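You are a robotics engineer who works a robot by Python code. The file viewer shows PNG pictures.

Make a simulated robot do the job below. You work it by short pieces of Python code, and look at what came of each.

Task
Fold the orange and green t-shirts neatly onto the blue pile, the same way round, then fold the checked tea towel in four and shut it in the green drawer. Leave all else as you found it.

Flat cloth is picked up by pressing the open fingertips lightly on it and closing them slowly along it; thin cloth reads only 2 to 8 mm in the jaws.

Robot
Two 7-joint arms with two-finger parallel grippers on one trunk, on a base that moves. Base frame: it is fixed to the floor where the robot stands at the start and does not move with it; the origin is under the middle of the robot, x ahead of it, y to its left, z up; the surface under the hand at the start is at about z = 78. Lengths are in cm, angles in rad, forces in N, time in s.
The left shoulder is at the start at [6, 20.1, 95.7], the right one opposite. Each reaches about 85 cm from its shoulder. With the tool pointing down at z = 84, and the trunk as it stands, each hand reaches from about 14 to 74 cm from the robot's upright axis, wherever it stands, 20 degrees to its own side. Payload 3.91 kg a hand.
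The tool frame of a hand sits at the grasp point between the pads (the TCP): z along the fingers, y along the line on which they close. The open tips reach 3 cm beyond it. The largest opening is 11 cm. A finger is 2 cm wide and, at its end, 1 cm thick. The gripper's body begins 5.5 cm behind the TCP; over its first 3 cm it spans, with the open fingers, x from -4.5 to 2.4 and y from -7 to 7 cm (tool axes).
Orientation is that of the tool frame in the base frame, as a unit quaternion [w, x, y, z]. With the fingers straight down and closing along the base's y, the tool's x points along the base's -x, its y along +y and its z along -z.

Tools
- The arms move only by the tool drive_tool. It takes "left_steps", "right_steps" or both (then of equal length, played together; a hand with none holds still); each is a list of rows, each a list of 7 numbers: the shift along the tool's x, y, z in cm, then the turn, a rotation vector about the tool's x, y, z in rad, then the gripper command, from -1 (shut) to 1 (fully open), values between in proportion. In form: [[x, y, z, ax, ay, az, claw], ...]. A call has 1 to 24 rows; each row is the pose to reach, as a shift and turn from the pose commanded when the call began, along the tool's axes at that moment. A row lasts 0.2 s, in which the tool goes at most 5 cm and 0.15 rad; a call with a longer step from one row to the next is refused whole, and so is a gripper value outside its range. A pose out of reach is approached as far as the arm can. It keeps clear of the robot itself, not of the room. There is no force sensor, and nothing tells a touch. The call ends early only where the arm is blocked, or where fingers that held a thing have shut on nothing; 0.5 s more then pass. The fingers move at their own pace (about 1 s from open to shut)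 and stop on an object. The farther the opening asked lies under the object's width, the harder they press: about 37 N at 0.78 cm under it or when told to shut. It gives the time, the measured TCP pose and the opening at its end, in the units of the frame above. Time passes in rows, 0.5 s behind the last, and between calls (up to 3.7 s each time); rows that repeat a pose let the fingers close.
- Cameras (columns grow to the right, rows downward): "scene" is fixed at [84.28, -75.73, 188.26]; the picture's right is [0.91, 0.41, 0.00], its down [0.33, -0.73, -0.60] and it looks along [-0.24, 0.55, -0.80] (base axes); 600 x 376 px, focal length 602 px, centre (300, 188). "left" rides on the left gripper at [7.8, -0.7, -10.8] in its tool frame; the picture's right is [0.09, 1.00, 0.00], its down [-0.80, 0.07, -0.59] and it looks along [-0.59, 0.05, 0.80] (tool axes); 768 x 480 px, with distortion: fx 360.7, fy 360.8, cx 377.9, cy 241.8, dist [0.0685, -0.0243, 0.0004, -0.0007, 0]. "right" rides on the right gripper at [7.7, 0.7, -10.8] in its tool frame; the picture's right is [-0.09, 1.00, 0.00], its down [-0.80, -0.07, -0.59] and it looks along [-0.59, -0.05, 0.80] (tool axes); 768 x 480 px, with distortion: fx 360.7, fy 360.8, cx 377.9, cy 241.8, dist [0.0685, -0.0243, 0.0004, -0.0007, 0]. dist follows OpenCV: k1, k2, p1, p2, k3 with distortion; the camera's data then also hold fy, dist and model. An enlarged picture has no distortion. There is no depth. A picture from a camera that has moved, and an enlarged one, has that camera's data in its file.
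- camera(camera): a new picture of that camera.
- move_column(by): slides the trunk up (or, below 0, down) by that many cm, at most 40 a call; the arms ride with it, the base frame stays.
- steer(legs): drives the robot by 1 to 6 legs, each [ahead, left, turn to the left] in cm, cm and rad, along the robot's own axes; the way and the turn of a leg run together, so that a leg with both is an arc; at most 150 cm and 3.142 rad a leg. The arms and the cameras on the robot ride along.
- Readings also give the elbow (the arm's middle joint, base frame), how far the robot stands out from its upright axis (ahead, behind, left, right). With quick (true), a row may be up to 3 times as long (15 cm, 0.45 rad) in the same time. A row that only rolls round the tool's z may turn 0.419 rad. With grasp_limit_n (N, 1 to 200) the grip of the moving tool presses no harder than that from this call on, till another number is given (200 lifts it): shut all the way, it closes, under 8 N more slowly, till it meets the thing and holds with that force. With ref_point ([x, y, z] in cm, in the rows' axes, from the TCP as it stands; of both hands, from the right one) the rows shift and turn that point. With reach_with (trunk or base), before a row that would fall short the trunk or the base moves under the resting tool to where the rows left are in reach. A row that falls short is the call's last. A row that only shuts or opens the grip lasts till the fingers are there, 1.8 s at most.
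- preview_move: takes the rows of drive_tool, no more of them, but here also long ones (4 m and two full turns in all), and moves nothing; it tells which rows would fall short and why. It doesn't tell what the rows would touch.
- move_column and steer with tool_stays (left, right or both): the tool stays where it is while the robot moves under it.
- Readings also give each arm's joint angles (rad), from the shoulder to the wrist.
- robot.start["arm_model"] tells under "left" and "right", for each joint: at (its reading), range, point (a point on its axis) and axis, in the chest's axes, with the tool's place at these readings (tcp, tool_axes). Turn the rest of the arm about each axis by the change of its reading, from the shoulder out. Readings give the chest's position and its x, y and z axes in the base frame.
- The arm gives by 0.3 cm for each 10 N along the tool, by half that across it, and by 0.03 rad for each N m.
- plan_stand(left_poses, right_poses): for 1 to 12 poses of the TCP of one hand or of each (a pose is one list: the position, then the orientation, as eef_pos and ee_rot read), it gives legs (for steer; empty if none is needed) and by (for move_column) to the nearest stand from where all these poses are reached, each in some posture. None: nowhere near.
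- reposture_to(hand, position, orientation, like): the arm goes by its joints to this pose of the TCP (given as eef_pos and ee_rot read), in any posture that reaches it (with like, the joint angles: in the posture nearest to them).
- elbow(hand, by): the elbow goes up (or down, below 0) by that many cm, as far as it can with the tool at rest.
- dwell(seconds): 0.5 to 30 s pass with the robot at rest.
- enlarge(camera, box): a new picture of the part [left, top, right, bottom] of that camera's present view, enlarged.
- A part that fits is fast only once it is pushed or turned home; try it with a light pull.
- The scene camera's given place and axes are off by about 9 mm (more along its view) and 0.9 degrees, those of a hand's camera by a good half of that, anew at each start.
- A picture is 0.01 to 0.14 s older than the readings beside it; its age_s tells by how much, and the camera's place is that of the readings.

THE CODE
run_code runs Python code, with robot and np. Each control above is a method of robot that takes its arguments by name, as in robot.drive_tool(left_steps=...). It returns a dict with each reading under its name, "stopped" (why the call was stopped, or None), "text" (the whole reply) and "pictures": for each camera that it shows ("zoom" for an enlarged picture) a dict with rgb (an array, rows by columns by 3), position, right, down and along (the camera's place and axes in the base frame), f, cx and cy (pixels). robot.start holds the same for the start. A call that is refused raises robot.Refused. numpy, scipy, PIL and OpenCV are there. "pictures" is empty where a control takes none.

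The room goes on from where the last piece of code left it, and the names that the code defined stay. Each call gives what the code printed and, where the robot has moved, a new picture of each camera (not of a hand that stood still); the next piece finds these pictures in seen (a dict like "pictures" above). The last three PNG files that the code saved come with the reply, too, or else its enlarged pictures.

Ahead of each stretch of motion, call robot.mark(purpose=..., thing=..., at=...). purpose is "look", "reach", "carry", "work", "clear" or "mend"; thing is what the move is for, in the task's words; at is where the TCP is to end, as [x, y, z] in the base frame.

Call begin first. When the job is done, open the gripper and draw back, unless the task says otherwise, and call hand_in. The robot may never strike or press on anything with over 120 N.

Request:
begin()

```text
The code runs in /workdir/runs/start0.
clock: 0.0
left_eef_pos: [48.17, 14.26, 100.46]
left_ee_rot: [0.0, -0.001, 1.0, 0.0]
left_grip_width: 11.01
left_joint angles: [-0.37, 0.438, -0.063, 1.417, -0.311, 1.405, 0.384]
left_elbow: [19.4, 25.7, 126.2]
right_eef_pos: [44.92, -20.6, 100.32]
right_ee_rot: [-0.002, 0.001, 1.0, 0.0]
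right_grip_width: 11.01
right_joint angles: [-0.105, 0.29, 0.134, 1.559, -0.386, 1.395, 0.325]
right_elbow: [15.6, -30.3, 126.4]
trunk travel left (down, up): [-40.1, 18.9]
robot x, y, heading: [-0.09, 0.36, 0.001]
stands out: [53.0, 29.0, 33.0, 37.0]
chest position: [0.17, -0.02, 95.63]
chest axes: [[1.0, 0.0, -0.0018], [0.0, 1.0, 0.0002], [0.0018, -0.0002, 1.0]]
at 0 s; pictures: scene, right, left
```

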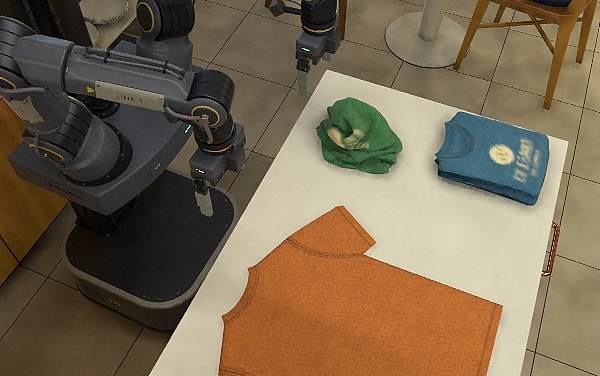

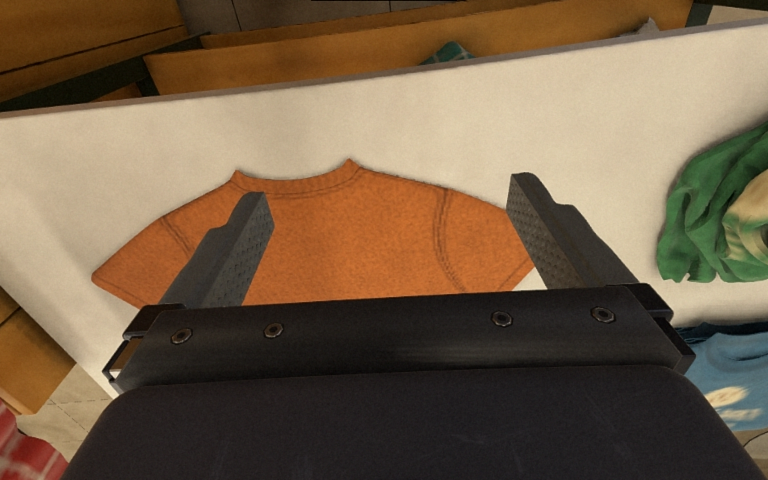

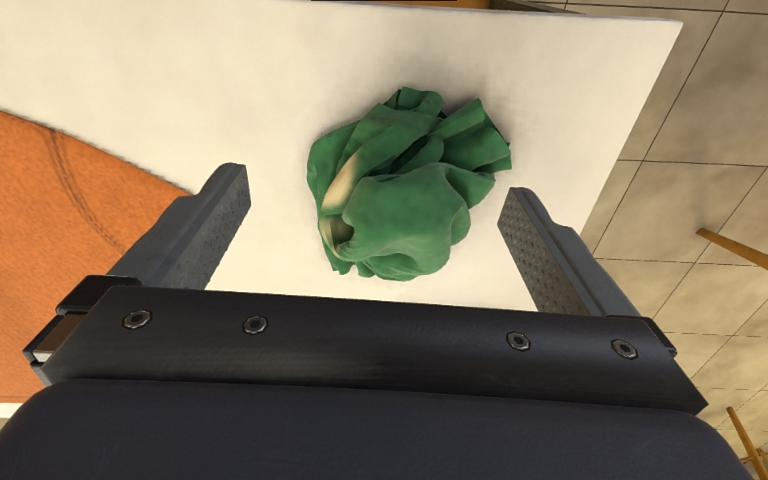

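```python
import numpy as np, cv2, json
from PIL import Image
st=robot.start
print(st.keys())
for k,v in st['pictures'].items():
    print(k,{a:(b if a!='rgb' else b.shape) for a,b in v.items()})
print(st['arm_model'])
print(st.get('text'))
r=robot.enlarge(camera='scene',box=[400,90,590,230]); Image.fromarray(r['pictures']['zoom']['rgb']).save('z1.png')
r=robot.enlarge(camera='scene',box=[180,180,540,376]); Image.fromarray(r['pictures']['zoom']['rgb']).save('z2.png')
r=robot.enlarge(camera='scene',box=[290,80,430,190]); Image.fromarray(r['pictures']['zoom']['rgb']).save('z3.png')
print({a:(b if a!='rgb' else b.shape) for a,b in r['pictures']['zoom'].items()})
```

```text
dict_keys(['stopped', 'text', 'clock', 'left_eef_pos', 'left_ee_rot', 'left_grip_width', 'left_joint angles', 'left_elbow', 'right_eef_pos', 'right_ee_rot', 'right_grip_width', 'right_joint angles', 'right_elbow', 'trunk travel left (down, up)', 'robot x, y, heading', 'stands out', 'chest position', 'chest axes', 'pictures', 'arm_model'])
scene {'position': array([ 84.28, -75.73, 188.26]), 'right': array([0.9125, 0.409 , 0.    ]), 'down': array([ 0.3279, -0.7316, -0.5978]), 'along': array([-0.2445,  0.5455, -0.8017]), 'f': 602.0, 'cx': 300.0, 'cy': 188.0, 'age_s': 0.089, 'rgb': (376, 600, 3)}
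right {'position': array([ 37.21, -19.96, 111.12]), 'right': array([ 0.0898,  0.9959, -0.0022]), 'down': array([ 0.8034, -0.0711,  0.5913]), 'along': array([ 0.5887, -0.0547, -0.8065]), 'f': 360.7, 'cx': 377.9, 'cy': 241.8, 'fy': 360.8, 'dist': array([ 0.0685, -0.0243,  0.0004, -0.0007,  0.    ]), 'model': 'radial', 'age_s': 0.031, 'rgb': (480, 768, 3)}
left {'position': array([ 40.36,  13.63, 111.26]), 'right': array([-9.040e-02,  9.959e-01, -2.000e-04]), 'down': array([0.8012, 0.0728, 0.594 ]), 'along': array([ 0.5916,  0.0536, -0.8044]), 'f': 360.7, 'cx': 377.9, 'cy': 241.8, 'fy': 360.8, 'dist': array([ 0.0685, -0.0243,  0.0004, -0.0007,  0.    ]), 'model': 'radial', 'age_s': 0.036, 'rgb': (480, 768, 3)}
{'left': {'at': [-0.37071, 0.43878, -0.06266, 1.41686, -0.31154, 1.40429, 0.38467], 'range': [[-2.25147, 2.25147], [-1.46608, 2.05949], [-2.56563, 2.56563], [0.03491, 2.6529], [-2.86234, 2.86234], [-2.00713, 2.00713], [-3.00197, 3.00197]], 'point': [[5.85, 14.64, -15.09], [5.83, 20.16, 0.03], [9.82, 21.84, 9.19], [19.15, 25.77, 30.58], [28.29, 22.09, 28.96], [47.72, 14.29, 25.52], [47.75, 14.29, 18.52]], 'axis': [[-0.0017, 0.3431, 0.9393], [0.3629, 0.8755, -0.3191], [-0.3943, -0.166, -0.9039], [0.3094, 0.9022, -0.3006], [-0.9156, 0.368, 0.1622], [0.3733, 0.9277, 0.0019], [-0.0041, -0.0004, 1.0]], 'slides': [False, False, False, False, False, False, False], 'tcp': [47.8, 14.29, 5.02], 'tool_axes': [[-1.0, -0.0022, -0.0041], [-0.0022, 1.0, 0.0004], [0.0041, 0.0004, -1.0]]}, 'right': {'at': [-0.10489, 0.29042, 0.13422, 1.55893, -0.38502, 1.39522, 0.32463], 'range': [[-2.25147, 2.25147], [-1.46608, 2.05949], [-2.56563, 2.56563], [0.03491, 2.6529], [-2.86234, 2.86234], [-2.00713, 2.00713], [-3.00197, 3.00197]], 'point': [[5.85, -14.61, -15.08], [5.83, -20.12, 0.04], [8.7,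 -23.17, 9.27], [15.4, -30.27, 30.82], [24.72, -27.16, 29.08], [44.54, -20.54, 25.38], [44.54, -20.54, 18.38]], 'axis': [[0.0017, 0.3427, -0.9394], [-0.1053, 0.9343, 0.3407], [0.2832, -0.3002, 0.9109], [-0.2318, 0.9002, 0.3688], [0.9339, 0.312, -0.1745], [-0.3171, 0.9484, -0.0012], [0.0004, -0.0011, -1.0]], 'slides': [False, False, False, False, False, False, False], 'tcp': [44.54, -20.56, 4.88], 'tool_axes': [[-1.0, 0.002, -0.0004], [0.002, 1.0, -0.0011], [0.0004, -0.0011, -1.0]]}}
clock: 0.0
left_eef_pos: [48.17, 14.26, 100.46]
left_ee_rot: [0.0, -0.001, 1.0, 0.0]
left_grip_width: 11.01
left_joint angles: [-0.37, 0.438, -0.063, 1.417, -0.311, 1.405, 0.384]
left_elbow: [19.4, 25.7, 126.2]
right_eef_pos: [44.92, -20.6, 100.32]
right_ee_rot: [-0.002, 0.001, 1.0, 0.0]
right_grip_width: 11.01
right_joint angles: [-0.105, 0.29, 0.134, 1.559, -0.386, 1.395, 0.325]
right_elbow: [15.6, -30.3, 126.4]
trunk travel left (down, up): [-40.1, 18.9]
robot x, y, heading: [-0.09, 0.36, 0.001]
stands out: [53.0, 29.0, 33.0, 37.0]
chest position: [0.17, -0.02, 95.63]
chest axes: [[1.0, 0.0, -0.0018], [0.0, 1.0, 0.0002], [0.0018, -0.0002, 1.0]]
{'position': array([ 84.28, -75.73, 188.26]), 'right': array([0.9125, 0.409 , 0.    ]), 'down': array([ 0.3279, -0.7316, -0.5978]), 'along': array([-0.2445,  0.5455, -0.8017]), 'f': 2057.9, 'cx': 94.9, 'cy': 369.2, 'age_s': 0.089, 'rgb': (376, 600, 3)}
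at 0 s; pictures: z1.png, z2.png, z3.png
```

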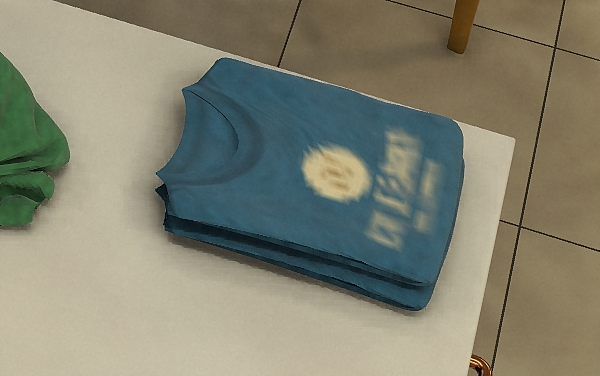

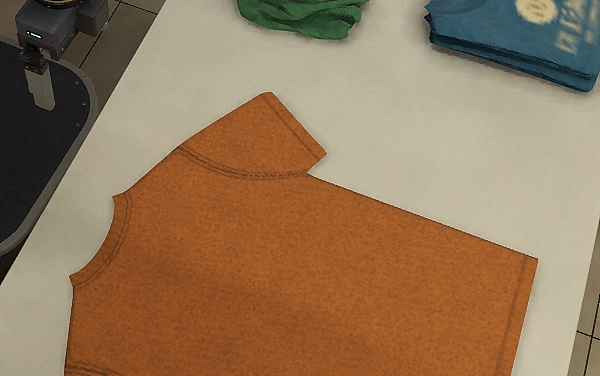

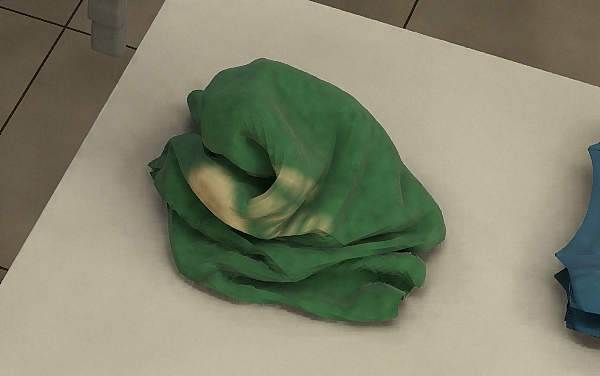

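```python
from scipy.spatial.transform import Rotation as Rot
from PIL import ImageDraw
def proj(c,P):
    P=np.asarray(P,float); d=P-c['position']
    x=d@c['right']; y=d@c['down']; z=d@c['along']
    z=np.where(z<1e-3,1e-3,z)
    u=x/z; v=y/z
    if 'dist' in c and c['dist'] is not None:
        k1,k2,p1,p2,k3=c['dist']; r2=u*u+v*v
        r2c=np.minimum(r2,2.2)
        s=1+k1*r2c+k2*r2c**2+k3*r2c**3
        u,v=u*s+2*p1*u*v+p2*(r2+2*u*u), v*s+p1*(r2+2*v*v)+2*p2*u*v
    return np.stack([c['cx']+c['f']*u,c['cy']+c.get('fy',c['f'])*v],-1)
def ray(c,u,v):
    x=(u-c['cx'])/c['f']; y=(v-c['cy'])/c.get('fy',c['f'])
    if 'dist' in c and c['dist'] is not None:
        K=np.eye(3); p=cv2.undistortPointsIter(np.array([[[x,y]]],float),K,np.array(c['dist']),None,None,(3,50,1e-9))[0,0]; x,y=p
    d=c['right']*x+c['down']*y+c['along']; return d/np.linalg.norm(d)
def unp(c,u,v,z=78):
    d=ray(c,u,v); t=(z-c['position'][2])/d[2]; return c['position']+t*d
def tri(lst):
    A=np.zeros((3,3)); b=np.zeros(3)
    for c,u,v in lst:
        d=ray(c,u,v); M=np.eye(3)-np.outer(d,d); A+=M; b+=M@c['position']
    P=np.linalg.solve(A,b)
    return P,[np.linalg.norm(np.cross(P-c['position'],ray(c,u,v))) for c,u,v in lst]
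def topdown(c,xr=(20,120),yr=(-90,50),z=78,s=7,name=None,grid=10):
    # image up = +x, left=+y
    xs=np.arange(xr[1],xr[0],-1/s); ys=np.arange(yr[1],yr[0],-1/s)
    X,Y=np.meshgrid(xs,ys,indexing='ij'); P=np.stack([X,Y,np.full_like(X,z)],-1)
    uv=proj(c,P).astype(np.float32)
    im=cv2.remap(c['rgb'],uv[...,0],uv[...,1],cv2.INTER_CUBIC)
    if name:
        I=Image.fromarray(im); D=ImageDraw.Draw(I,'RGBA')
        for x in range(int(np.ceil(xr[0]/grid))*grid,int(xr[1])+1,grid):
            r=(xr[1]-x)*s; D.line([(0,r),(I.width,r)],fill=(0,255,255,70)); D.text((2,r),str(x),fill=(255,0,0,255))
        for y in range(int(np.ceil(yr[0]/grid))*grid,int(yr[1])+1,grid):
            q=(yr[1]-y)*s; D.line([(q,0),(q,I.height)],fill=(0,255,255,70)); D.text((q+2,2),str(y),fill=(255,0,0,255))
        I.save(name)
    return im
P0=st['pictures']
topdown(P0['scene'],name='t1.png');topdown(P0['right'],name='t2.png');topdown(P0['left'],name='t3.png')
```

```text
at 0 s; pictures: t1.png, t2.png, t3.png
```

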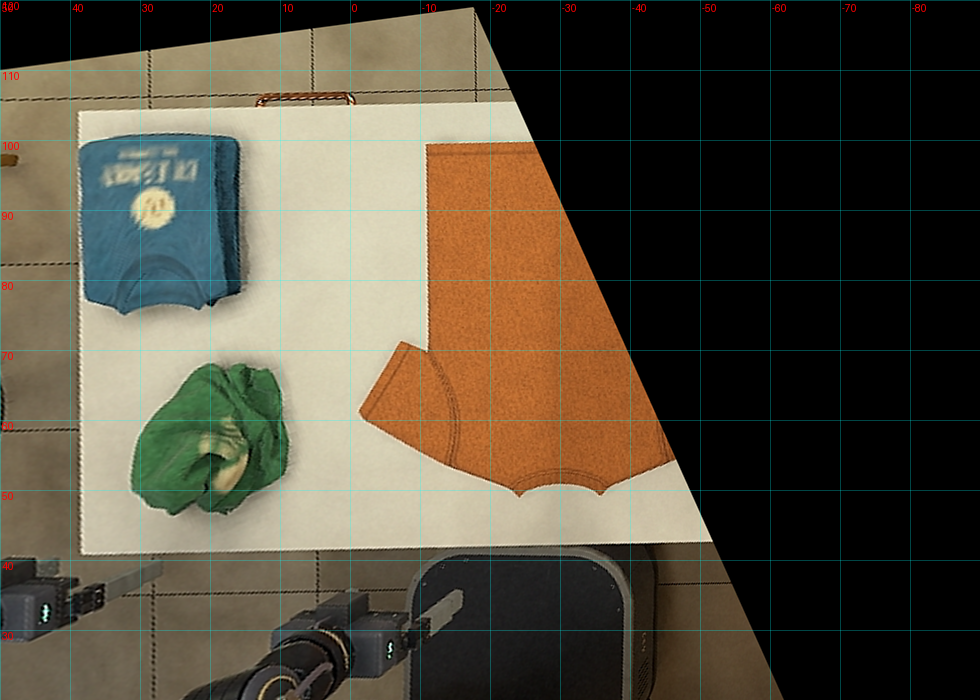

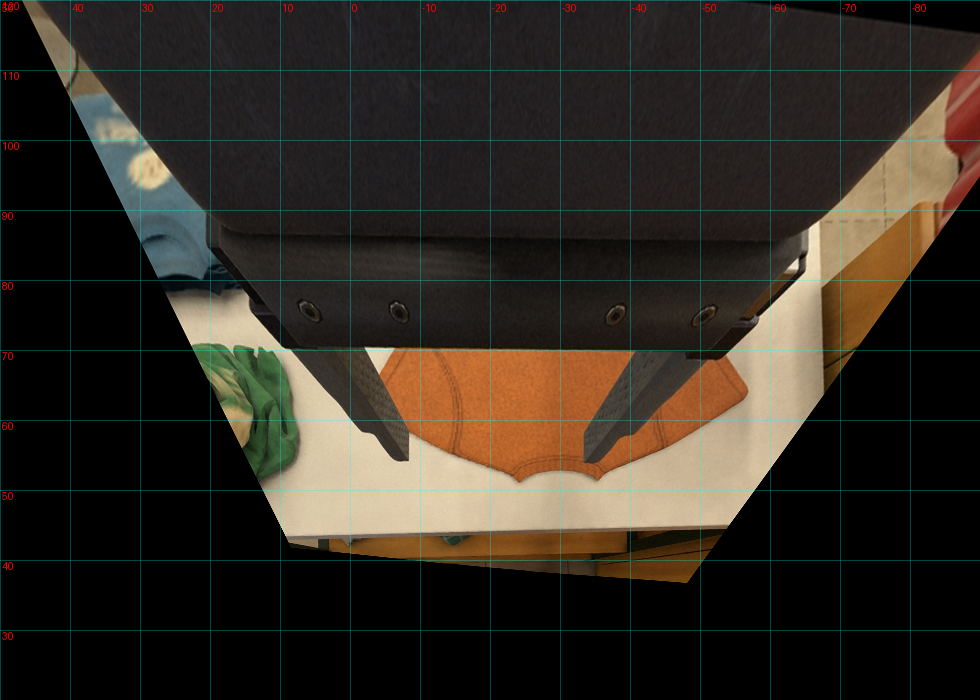

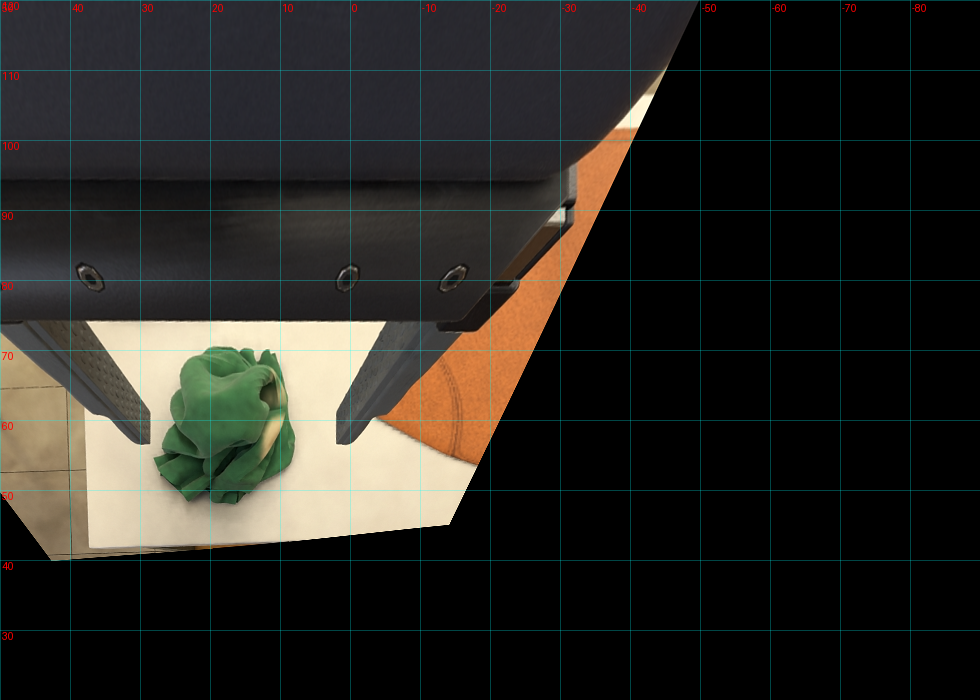

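```python
def zoom(cam,box,name):
    r=robot.enlarge(camera=cam,box=box); c=r['pictures']['zoom']; Image.fromarray(c['rgb']).save(name); return c
zoom('right',[384,0,768,140],'z1.png');zoom('right',[0,280,200,480],'z2.png');zoom('right',[0,0,384,160],'z3.png')
```

```text
at 0 s; pictures: z1.png, z2.png, z3.png
```

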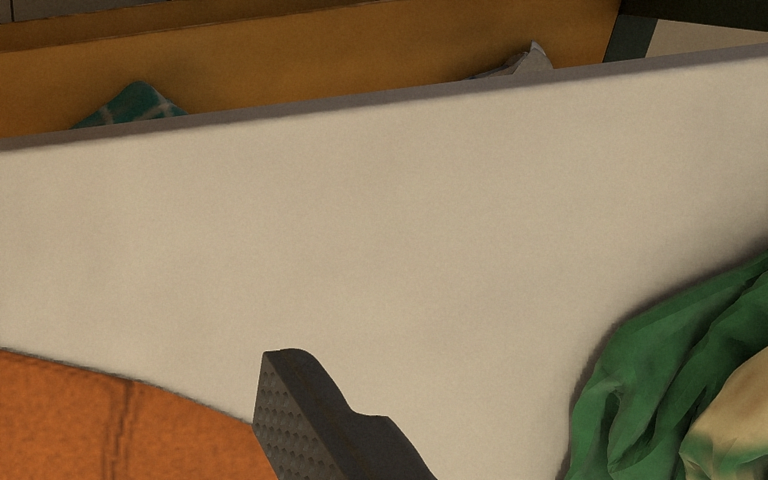

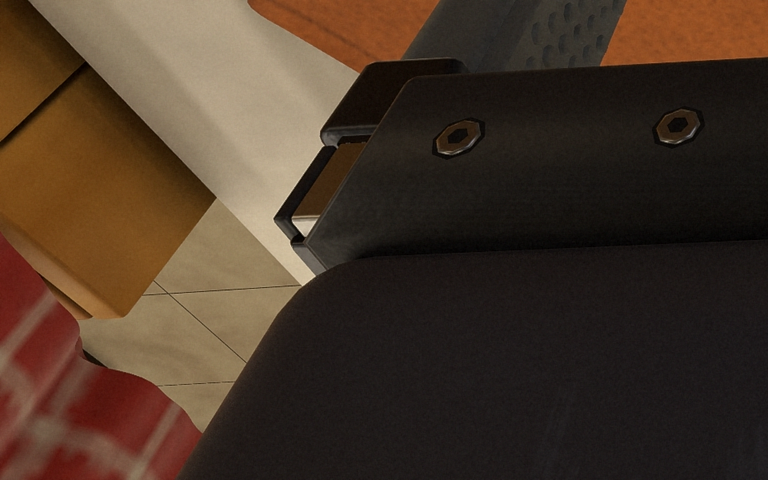

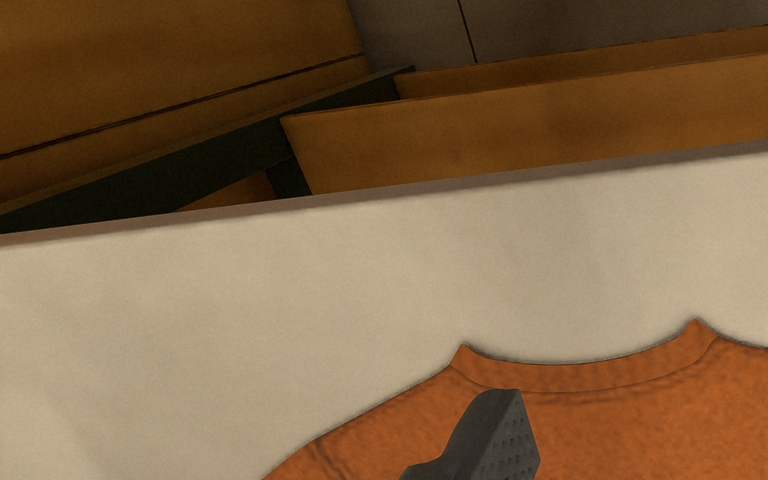

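```python
zoom('scene',[480,180,600,320],'z1.png');zoom('scene',[0,120,300,376],'z2.png');zoom('scene',[300,0,600,150],'z3.png')
```

```text
at 0 s; pictures: z1.png, z2.png, z3.png
```

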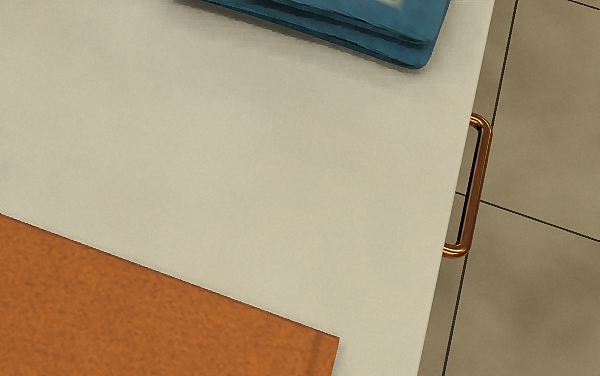

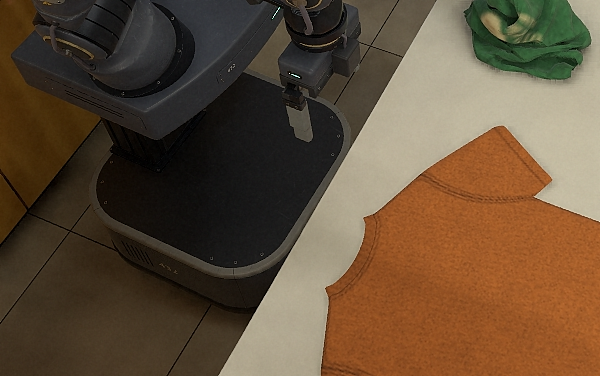

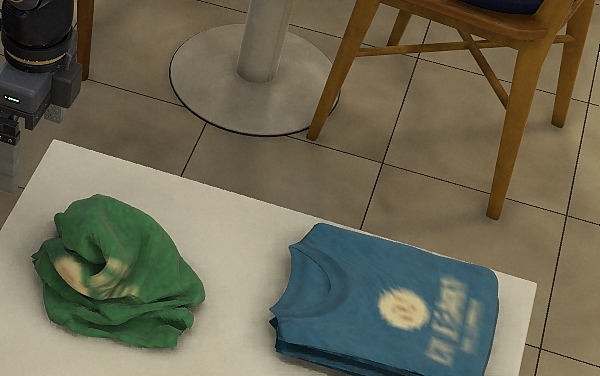

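```python
topdown(P0['scene'],xr=(-120,200),yr=(-120,220),z=0,s=2.6,name='t1.png',grid=20);topdown(P0['right'],xr=(-20,200),yr=(-260,80),z=0,s=2.6,name='t2.png',grid=20);topdown(P0['left'],xr=(-20,200),yr=(-80,260),z=0,s=2.6,name='t3.png',grid=20)
# triangulate some things
print(tri([(P0['scene'],248,268),(P0['right'],352,158)]))
print(tri([(P0['scene'],222,317),(P0['right'],236,169)]))
print(tri([(P0['scene'],327,69),(P0['left'],683,21)]))
```

```text
(array([ 50.08905008, -24.14285156,  79.3933133 ]), [np.float64(0.6656535760517295), np.float64(0.6656535760517264)])
(array([ 50.42600021, -35.56689942,  78.61920809]), [np.float64(0.854435121115662), np.float64(0.8544351211156522)])
(array([41.77752231, 35.94650256, 80.21868049]), [np.float64(0.2513403462012707), np.float64(0.2513403462012671)])
at 0 s; pictures: t1.png, t2.png, t3.png
```

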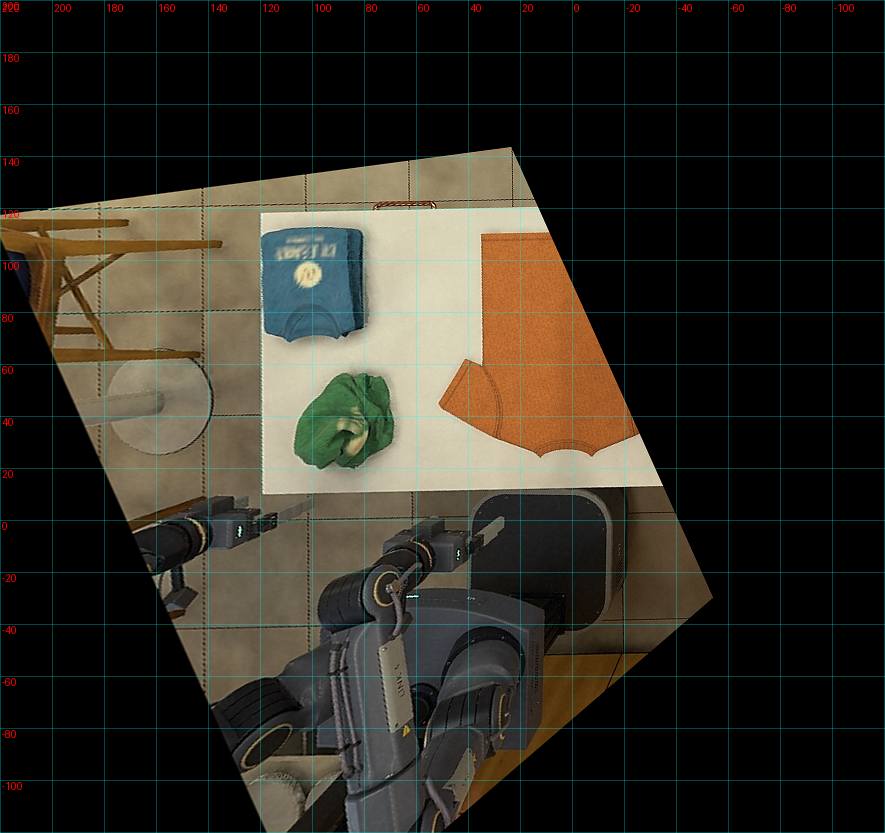

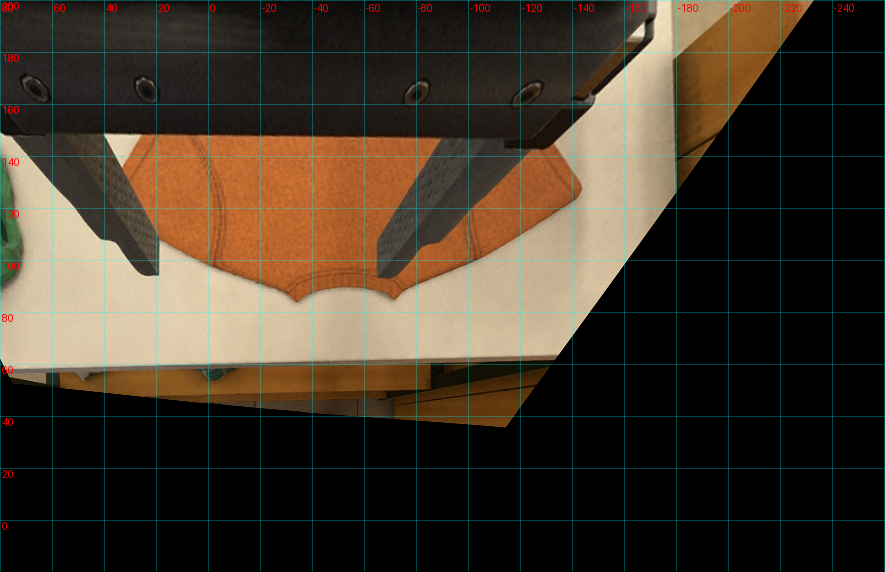

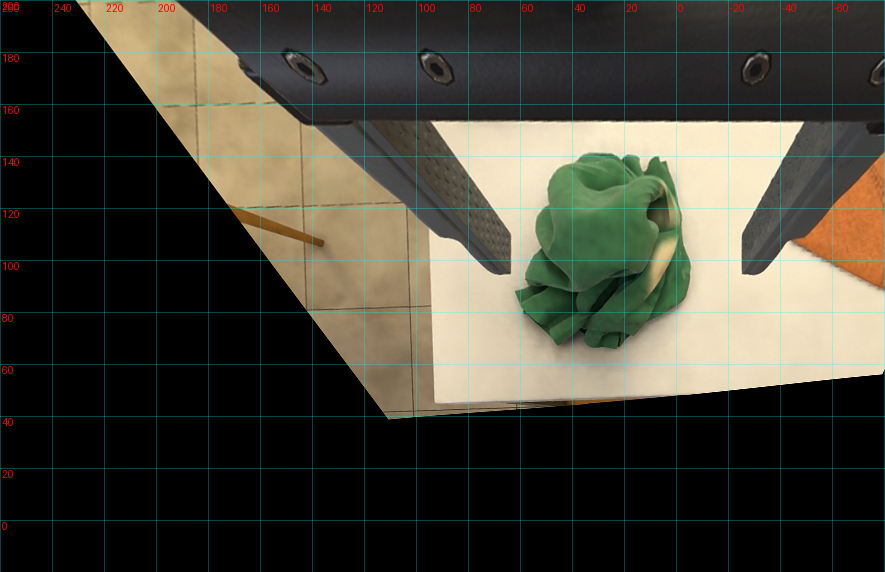

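```python
from scipy.optimize import least_squares
AM=st['arm_model']
def fk(h,q,pts=False):
    m=AM[h]; R=np.eye(3); t=np.zeros(3); P=[]
    for i in range(7):
        a=np.array(m['axis'][i]); a=a/np.linalg.norm(a); p=np.array(m['point'][i])
        P.append(R@p+t)
        Ri=Rot.from_rotvec(a*(q[i]-m['at'][i])).as_matrix()
        t=R@(p-Ri@p)+t; R=R@Ri
    pos=R@np.array(m['tcp'])+t; Rt=R@np.array(m['tool_axes']).T
    return (pos,Rt,np.array(P)) if pts else (pos,Rt)
def ik(h,pos,Rt,q0=None,w=0.05):
    m=AM[h]; rg=np.array(m['range']); q0=np.array(m['at'] if q0 is None else q0)
    def f(q):
        p,R=fk(h,q); return np.r_[p-pos,30*Rot.from_matrix(R@Rt.T).as_rotvec(),w*(q-q0)]
    s=least_squares(f,np.clip(q0,rg[:,0]+.03,rg[:,1]-.03),bounds=(rg[:,0]+.02,rg[:,1]-.02))
    return s.x,np.linalg.norm(s.fun[:6])
R0=np.array([[-1,0,0],[0,1,0],[0,0,-1.]])
def ori(yaw=0,tilt=0,side=0):
    # degrees. yaw about z; tilt: fingers swing toward the hand's forward (away from camera side); side: fingers swing toward hand's left
    return Rot.from_euler('z',yaw,degrees=True).as_matrix()@Rot.from_euler('y',-tilt,degrees=True).as_matrix()@Rot.from_euler('x',side,degrees=True).as_matrix()@R0
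print(ori(0,30)[:,2],ori(0,0,20)[:,2])
for tilt in (0,15,30,40,50,60):
    R=ori(0,tilt); out=[]
    for cz in (90,95.6,105):
        best=None
        for x in np.arange(60,100,1.):
            tip=np.array([x,20,78-cz]); q,e=ik('left',tip-3*R[:,2],R)
            if e>0.15: break
            best=(x,np.round(q,2))
        out.append(best[0])
    print(tilt,out,best[1])
for z in (20,25,28,30,35):
    print(z,[np.round(unp(P0['scene'],u,v,z)[:2],1) for u,v in [(66,250),(100,278),(160,303),(222,245),(236,205),(200,176),(80,225)]])
zoom('scene',[0,0,300,200],'z1.png');zoom('scene',[160,110,280,230],'z2.png');zoom('scene',[250,0,400,110],'z3.png')
```

```text
[ 0.5        0.        -0.8660254] [ 0.          0.34202014 -0.93969262]
0 [np.float64(69.0), np.float64(70.0), np.float64(70.0)] [ 0.01  1.48 -0.05  0.3  -0.31  1.37  0.05]
15 [np.float64(76.0), np.float64(76.0), np.float64(76.0)] [ 0.01  1.49 -0.05  0.31 -0.32  1.09  0.06]
30 [np.float64(82.0), np.float64(82.0), np.float64(82.0)] [ 0.03  1.59 -0.05  0.17 -0.32  0.86  0.04]
40 [np.float64(85.0), np.float64(86.0), np.float64(85.0)] [ 0.04  1.61 -0.05  0.19 -0.34  0.64  0.05]
50 [np.float64(88.0), np.float64(88.0), np.float64(87.0)] [ 0.05  1.61 -0.07  0.3  -0.4   0.37  0.13]
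60 [np.float64(91.0), np.float64(91.0), np.float64(89.0)] [ 0.07  1.7  -0.1   0.21 -0.42  0.18  0.17]
20 [array([-25.9, -15.1]), array([ -9.9, -19. ]), array([ 11.9, -18.7]), array([19.3,  7.2]), array([16. , 23.2]), array([-1.5, 29.1]), array([-27.7,  -5.3])]
25 [array([-22.7, -16.9]), array([ -7.1, -20.7]), array([ 14. , -20.4]), array([21.2,  4.8]), array([18. , 20.3]), array([ 1.1, 26. ]), array([-24.3,  -7.4])]
28 [array([-20.7, -18. ]), array([ -5.4, -21.7]), array([ 15.3, -21.4]), array([22.3,  3.3]), array([19.2, 18.5]), array([ 2.6, 24.1]), array([-22.3,  -8.6])]
30 [array([-19.4, -18.7]), array([ -4.3, -22.4]), array([ 16.2, -22.1]), array([23.1,  2.3]), array([20. , 17.3]), array([ 3.6, 22.9]), array([-21. ,  -9.5])]
35 [array([-16.1, -20.5]), array([ -1.5, -24.1]), array([ 18.3, -23.8]), array([25.1, -0.2]), array([22.1, 14.4]), array([ 6.2, 19.8]), array([-17.7, -11.6])]
at 0 s; pictures: z1.png, z2.png, z3.png
```

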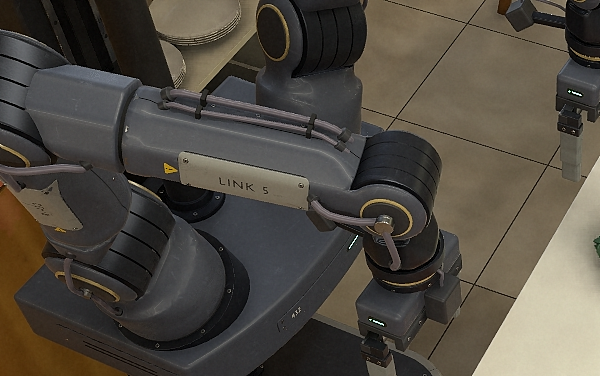

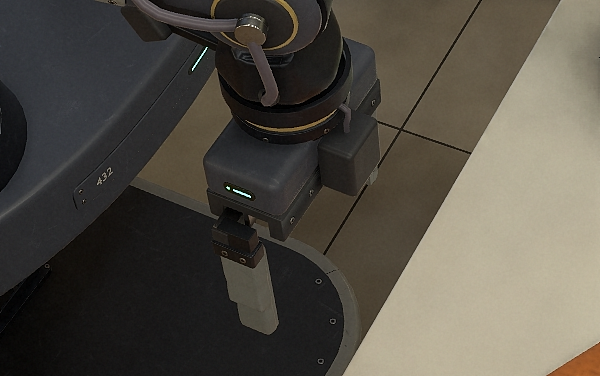

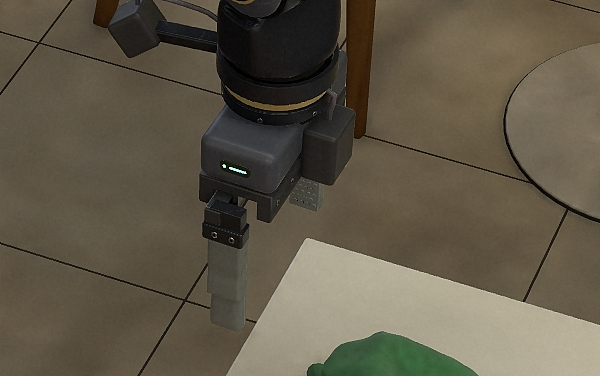

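```python
from scipy.spatial.transform import Slerp
S={'r':st}; CMD={}; GR={'left':11.0,'right':11.0}; LOG=[]
def q2R(q): return Rot.from_quat([q[1],q[2],q[3],q[0]]).as_matrix()
def R2q(R): x,y,z,w=Rot.from_matrix(R).as_quat(); return [w,x,y,z]
def meas(h): r=S['r']; return np.array(r[h+'_eef_pos'],float),q2R(r[h+'_ee_rot'])
def tipof(h): p,R=meas(h); return p+3*R[:,2]
def sync(*hs):
    for h in hs or ('left','right'): CMD[h]=meas(h)
def show():
    r=S['r']
    for h in ('left','right'):
        print(h,'tip',np.round(tipof(h),2),'z',np.round(meas(h)[1][:,2],2),'w',r[h+'_grip_width'],'q',r[h+'_joint angles'],'elb',r[h+'_elbow'])
    print('base',r['robot x, y, heading'],'chest',r['chest position'],'out',r['stands out'],'t',r['clock'],'stopped',r['stopped'])
def upd(r):
    S['r']=r; LOG.append(r)
    if r['stopped']: print('STOPPED',r['stopped'])
    return r
def steer(legs,**k):
    r=upd(robot.steer(legs=legs,**k)); sync(); return r
def goto(x,y,th,**k):
    bx,by,bt=S['r']['robot x, y, heading']; d=np.array([x-bx,y-by]); c,s=np.cos(bt),np.sin(bt)
    v=np.array([c*d[0]+s*d[1],-s*d[0]+c*d[1]]); return steer([[float(v[0]),float(v[1]),float(th-bt)]],**k)
sync()
robot.mark(purpose='reach',thing='orange t-shirt',at=[65,-11,100])
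r=goto(17,-25,0.0); print(r['text']); show()
```

```text
STOPPED stopped in leg 1: the robot was blocked (the scanner: something stands in the base's way); the commanded pose is now the measured one
clock: 6.5
left_eef_pos: [63.81, -9.44, 100.46]
left_ee_rot: [0.0, -0.002, 1.0, 0.001]
left_grip_width: 11.01
left_joint angles: [-0.37, 0.44, -0.063, 1.417, -0.311, 1.405, 0.384]
left_elbow: [35.0, 2.0, 126.2]
right_eef_pos: [60.58, -44.29, 100.31]
right_ee_rot: [-0.002, 0.001, 1.0, 0.0]
right_grip_width: 11.01
right_joint angles: [-0.105, 0.291, 0.134, 1.559, -0.384, 1.396, 0.325]
right_elbow: [31.3, -54.0, 126.4]
trunk travel left (down, up): [-40.1, 18.9]
robot x, y, heading: [15.76, -23.55, 0.002]
stands out: [53.0, 29.0, 33.0, 37.0]
chest position: [15.84, -23.76, 95.63]
chest axes: [[1.0, 0.0009, -0.0018], [-0.0009, 1.0, 0.0002], [0.0018, -0.0002, 1.0]]
stopped in leg 1: the robot was blocked (the scanner: something stands in the base's way); the commanded pose is now the measured one
left tip [63.81 -9.43 97.46] z [-0.  0. -1.] w 11.01 q [-0.37, 0.44, -0.063, 1.417, -0.311, 1.405, 0.384] elb [35.0, 2.0, 126.2]
right tip [ 60.57 -44.29  97.31] z [-0.  0. -1.] w 11.01 q [-0.105, 0.291, 0.134, 1.559, -0.384, 1.396, 0.325] elb [31.3, -54.0, 126.4]
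base [15.76, -23.55, 0.002] chest [15.84, -23.76, 95.63] out [53.0, 29.0, 33.0, 37.0] t 6.5 stopped stopped in leg 1: the robot was blocked (the scanner: something stands in the base's way); the commanded pose is now the measured one
at 7 s; pictures: scene, right, left
```

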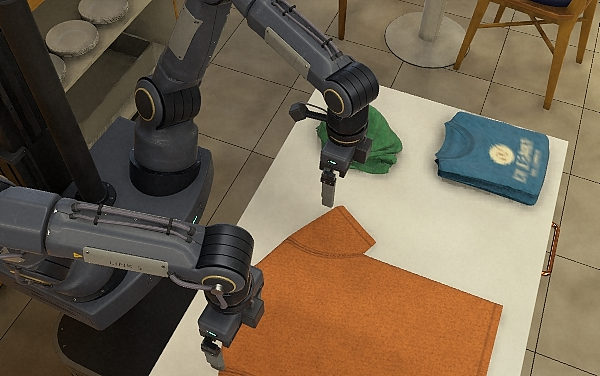

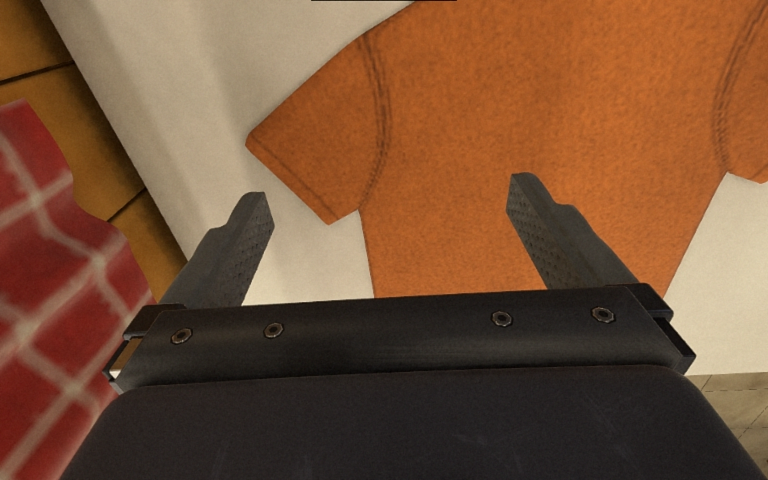

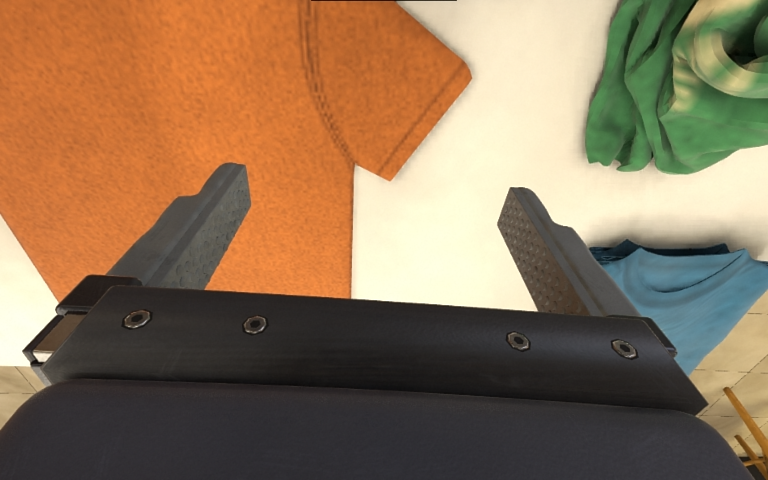

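```python
P1=dict(seen)
topdown(P1['right'],xr=(40,110),yr=(-100,10),s=9,name='t2.png',grid=5);topdown(P1['left'],xr=(40,110),yr=(-60,50),s=9,name='t3.png',grid=5)
def corner(c,u,v,w=4):
    g=cv2.cvtColor(c['rgb'],cv2.COLOR_RGB2GRAY).astype(np.float32)
    p=np.array([[[u,v]]],np.float32); cv2.cornerSubPix(g,p,(w,w),(-1,-1),(3,40,0.01)); return p[0,0]
for nm,l in dict(armL=[('scene',364,254),('left',355,163),('right',728,172)],slvL=[('scene',376,243),('left',390,181),('right',763,183)],tipL=[('scene',341,205),('left',471,73)]).items():
    L=[(P1[c],u,v) for c,u,v in l]
    print(nm,[np.round(unp(*a)[:2],2) for a in L],tri(L)[0], tri(L[1:])[0] if len(L)>2 else '')
print('tipR',tri([(P0['right'],92,277),(P1['right'],246,142)]))
print('towel',tri([(P0['right'],19,426),(P1['right'],123,232)]))
```

```text
armL [array([ 70.1 , -11.05]), array([ 71.05, -10.97]), array([ 71.66, -11.65])] [ 70.84677229 -11.40964582  78.40081443] [ 71.72679179 -11.02416418  77.25978068]
slvL [array([71.49, -7.45]), array([72.67, -7.32]), array([73.2 , -7.81])] [72.25560123 -7.88091089 78.65118621] [73.24593823 -7.29087661 77.42978026]
tipL [array([60.96, -1.28]), array([62.15, -1.65])] [61.56566333 -2.36250013 79.96586365] 
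tipR (array([ 64.68938157, -57.75370298,  76.73083005]), [np.float64(0.15816854997002255), np.float64(0.15816854997004065)])
towel (array([ 64.55083741, -55.82594832,  94.76359388]), [np.float64(2.8554981365474137), np.float64(2.855498136547409)])
at 7 s; pictures: t2.png, t3.png
```

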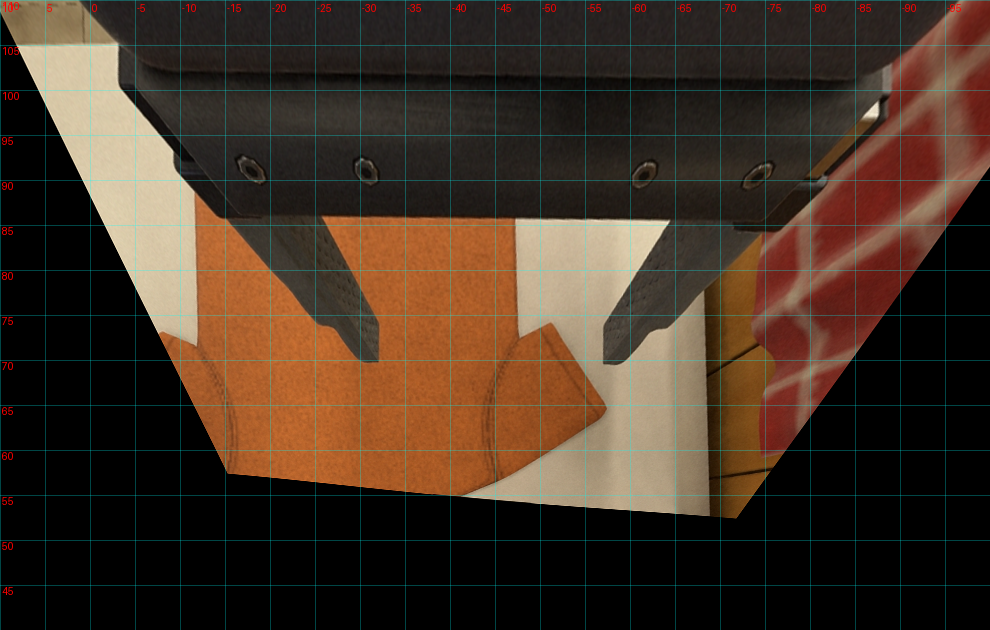

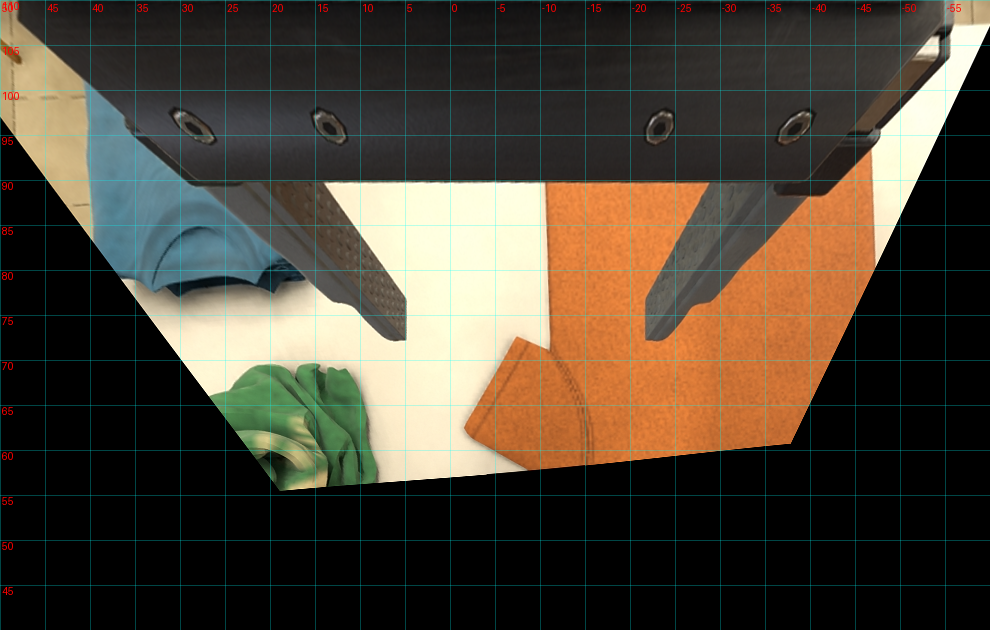

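```python
def W(tip,R=None,w=None,n=None,v=None): return dict(tip=None if tip is None else np.array(tip,float),R=R,w=w,n=n,v=v)
def plan(left=None,right=None,v=4.0,wr=0.135):
    hs={h:l for h,l in (('left',left),('right',right)) if l}
    K=max(len(l) for l in hs.values()); cur={h:(CMD[h][0]+3*CMD[h][1][:,2],CMD[h][1],GR[h]) for h in hs}
    out={h:[] for h in hs}
    for k in range(K):
        nx={}; n=1
        for h,l in hs.items():
            a=cur[h]; w=l[k] if k<len(l) and l[k] is not None else W(None)
            b=(a[0] if w['tip'] is None else w['tip'],a[1] if w['R'] is None else w['R'],a[2] if w['w'] is None else w['w']); nx[h]=b
            ang=np.linalg.norm(Rot.from_matrix(a[1].T@b[1]).as_rotvec())
            d=max(np.linalg.norm(b[0]-a[0]),np.linalg.norm(b[0]-3*b[1][:,2]-a[0]+3*a[1][:,2]))
            n=max(n,int(np.ceil(d/(w['v'] or v)-1e-6)),int(np.ceil(ang/wr-1e-6)),w['n'] or 1)
        for h in hs:
            a,b=cur[h],nx[h]; rv=Rot.from_matrix(a[1].T@b[1]).as_rotvec()
            for i in range(1,n+1):
                s=i/n; R=a[1]@Rot.from_rotvec(rv*s).as_matrix(); t=a[0]+(b[0]-a[0])*s
                out[h].append((t-3*R[:,2],R,a[2]+(b[2]-a[2])*s))
            cur[h]=b
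    return out
def rows(seq,base):
    p0,Rb=base
    return [[*map(float,Rb.T@(p-p0)),*map(float,Rot.from_matrix(Rb.T@R).as_rotvec()),float(np.clip(w/5.5-1,-1,1))] for p,R,w in seq]
def move(left=None,right=None,v=4.0,wr=0.135,**kw):
    o=plan(left,right,v,wr); N=len(next(iter(o.values()))); nc=int(np.ceil(N/24)); per=int(np.ceil(N/nc))
    for i in range(0,N,per):
        r=upd(robot.drive_tool(**{h+'_steps':rows(s[i:i+per],CMD[h]) for h,s in o.items()},**kw))
        for h,s in o.items():
            p,R,w=s[i:i+per][-1]; CMD[h]=(p,R); GR[h]=w
        if r['stopped']:
            print(r['text']); sync(*o.keys()); return False
    for h in o: 
        p,R=meas(h); print(h,N,'rows; err',np.round(p-CMD[h][0],2),np.round(Rot.from_matrix(R@CMD[h][1].T).as_rotvec(),3),'w',S['r'][h+'_grip_width'])
    return True
def prev(left=None,right=None,v=14,wr=0.45):
    o=plan(left,right,v,wr)
    r=robot.preview_move(**{h+'_steps':rows(s[:24],CMD[h]) for h,s in o.items()}); print(r['text'])
def arc(A,B,H,Ra,Rb,n=10,s0=0.15,s1=0.85):
    A=np.array(A,float);B=np.array(B,float); rv=Rot.from_matrix(Ra.T@Rb).as_rotvec(); out=[]
    for i in range(1,n+1):
        a=np.pi*i/n; s=(1-np.cos(a))/2; p=A+(B-A)*s+np.array([0,0,H*np.sin(a)])
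        out.append(W(p,Ra@Rot.from_rotvec(rv*i/n).as_matrix()))
    return out
nL=np.array([0.51,0.86,0]); RL=ori(-30.7)
cuff=np.array([67.5,-4.5,0]); G=cuff-2.0*nL
RE=ori(30.7,0,42)
prev(left=[W(G+[0,0,78],RL,4)]+arc([65.5,-7.9,78],[65.5,-31,80.3],9,RL,RE,n=6))
robot.mark(purpose='reach',thing='orange t-shirt',at=[*G[:2],81])
move(left=[W(G+[0,0,83],RL,4.0),W(G+[0,0,79.5],v=2)],right=[W([50,-50,100],ori(0),None),None]); show()
```

```text
left hand would fall short: row 7, 8 (row 7: the arm would meet the other arm; short by 2.7 cm and 0.105 rad; no clear posture reaches the last pose from here; it does with the base 0.0 cm ahead and -10.0 to the left; it does with the tool turned by [-0.454, -0.262, 0.0] rad about the base axes; with reach_with the robot looks for a place from which the rows are in reach)
left 6 rows; err [-0.05  0.02  0.14] [ 0.001  0.004 -0.003] w 4.02
right 6 rows; err [-0.1  -0.01  0.06] [0.    0.002 0.   ] w 11.01
left tip [66.42 -6.2  79.64] z [-0.  0. -1.] w 4.02 q [-0.127, 0.677, -0.023, 1.595, -0.412, 0.955, -0.175] elb [42.6, 2.9, 121.31]
right tip [ 49.89 -50.01 100.06] z [-0.  0. -1.] w 11.01 q [-0.037, -0.073, 0.093, 1.815, -0.342, 1.452, 0.18] elb [19.2, -55.5, 127.3]
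base [15.76, -23.55, 0.002] chest [15.81, -23.76, 95.63] out [56.0, 29.0, 33.0, 38.0] t 8.8 stopped None
at 9 s; pictures: scene, right, left
```

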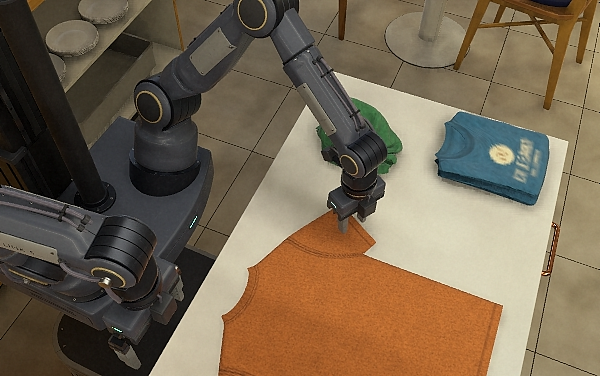

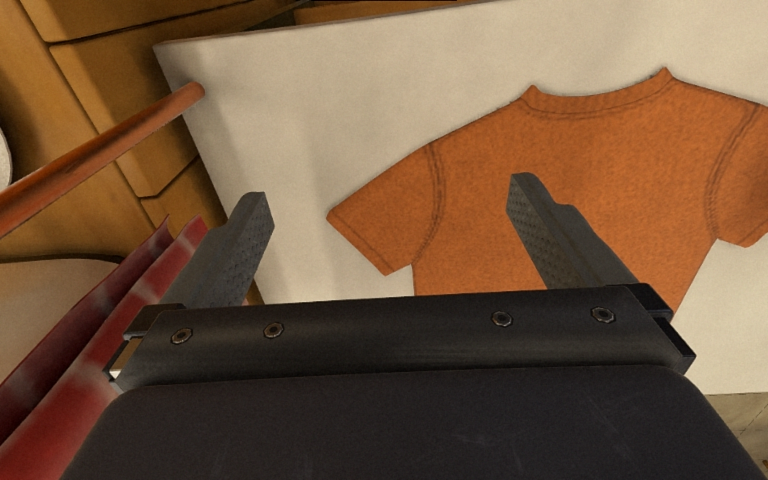

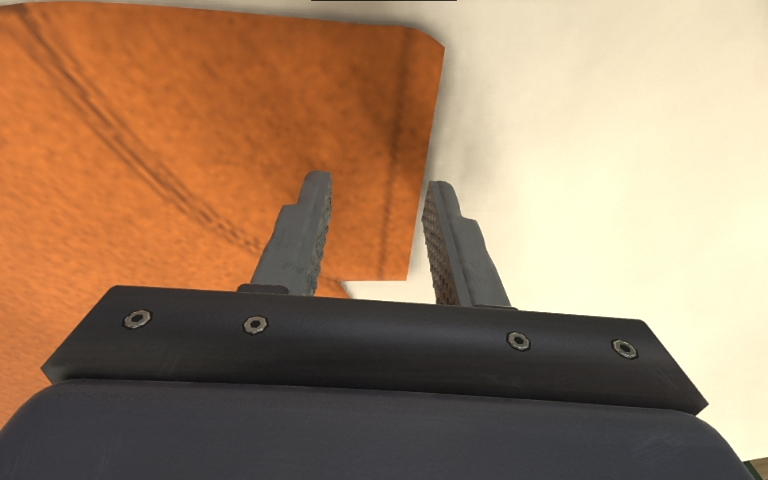

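```python
P2=dict(seen)
T,e=tri([(P1['right'],27,100),(P2['right'],200,216)]); print(T,e)
print(tri([(P1['right'],27,100),(P2['right'],168,214)]))
c=P2['right']; print(c['position'])
for y in (-60,-62,-64,-66,-68):
    o=[]
    for u,v in [(200,89),(0,213),(0,385),(0,447),(168,214)]:
        d=ray(c,u,v); o.append(np.round(c['position']+d*(y-c['position'][1])/d[1],1))
    print(y,o)
zoom('right',[0,0,384,240],'z1.png');zoom('right',[0,200,300,480],'z2.png')
print(tri([(P0['right'],352,158),(P2['right'],667,67)]),tri([(P0['right'],236,169),(P2['right'],532,85)]))
print(tri([(P1['left'],390,181),(P2['left'],407,281)]),tri([(P1['left'],355,163),(P2['left'],341,281)]))
```

```text
[ 57.68271822 -66.1671394   86.97186303] [np.float64(0.0763050759845175), np.float64(0.07630507598451637)]
(array([ 58.76853167, -70.52563657,  83.32164271]), [np.float64(0.8357495340682384), np.float64(0.8357495340682448)])
[ 42.17 -49.4  113.83]
-60 [array([ 46.7, -60. ,  91.7]), array([ 46.6, -60. , 105.2]), array([ 50.1, -60. , 108.1]), array([ 51.3, -60. , 109.1]), array([ 50.4, -60. ,  99.2])]
-62 [array([ 47.6, -62. ,  87.5]), array([ 47.5, -62. , 103.6]), array([ 51.6, -62. , 107. ]), array([ 53.1, -62. , 108.2]), array([ 52. , -62. ,  96.4])]
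-64 [array([ 48.4, -64. ,  83.3]), array([ 48.3, -64. , 101.9]), array([ 53.1, -64. , 105.9]), array([ 54.8, -64. , 107.3]), array([ 53.6, -64. ,  93.7])]
-66 [array([ 49.3, -66. ,  79.1]), array([ 49.2, -66. , 100.3]), array([ 54.6, -66. , 104.9]), array([ 56.5, -66. , 106.4]), array([ 55.1, -66. ,  90.9])]
-68 [array([ 50.2, -68. ,  75. ]), array([ 50. , -68. ,  98.7]), array([ 56.1, -68. , 103.8]), array([ 58.2, -68. , 105.5]), array([ 56.7, -68. ,  88.1])]
(array([ 51.71626667, -23.90620455,  76.95136168]), [np.float64(0.1372298213150369), np.float64(0.1372298213150391)]) (array([ 51.92695782, -35.72285351,  77.04329322]), [np.float64(0.1790597266678062), np.float64(0.17905972666778786)])
(array([72.52371989, -7.33149305, 78.34820453]), [np.float64(0.02880429430174273), np.float64(0.028804294301747337)]) (array([ 71.17663949, -10.92760904,  77.91338848]), [np.float64(0.08904009134605721), np.float64(0.08904009134603671)])
at 9 s; pictures: z1.png, z2.png
```

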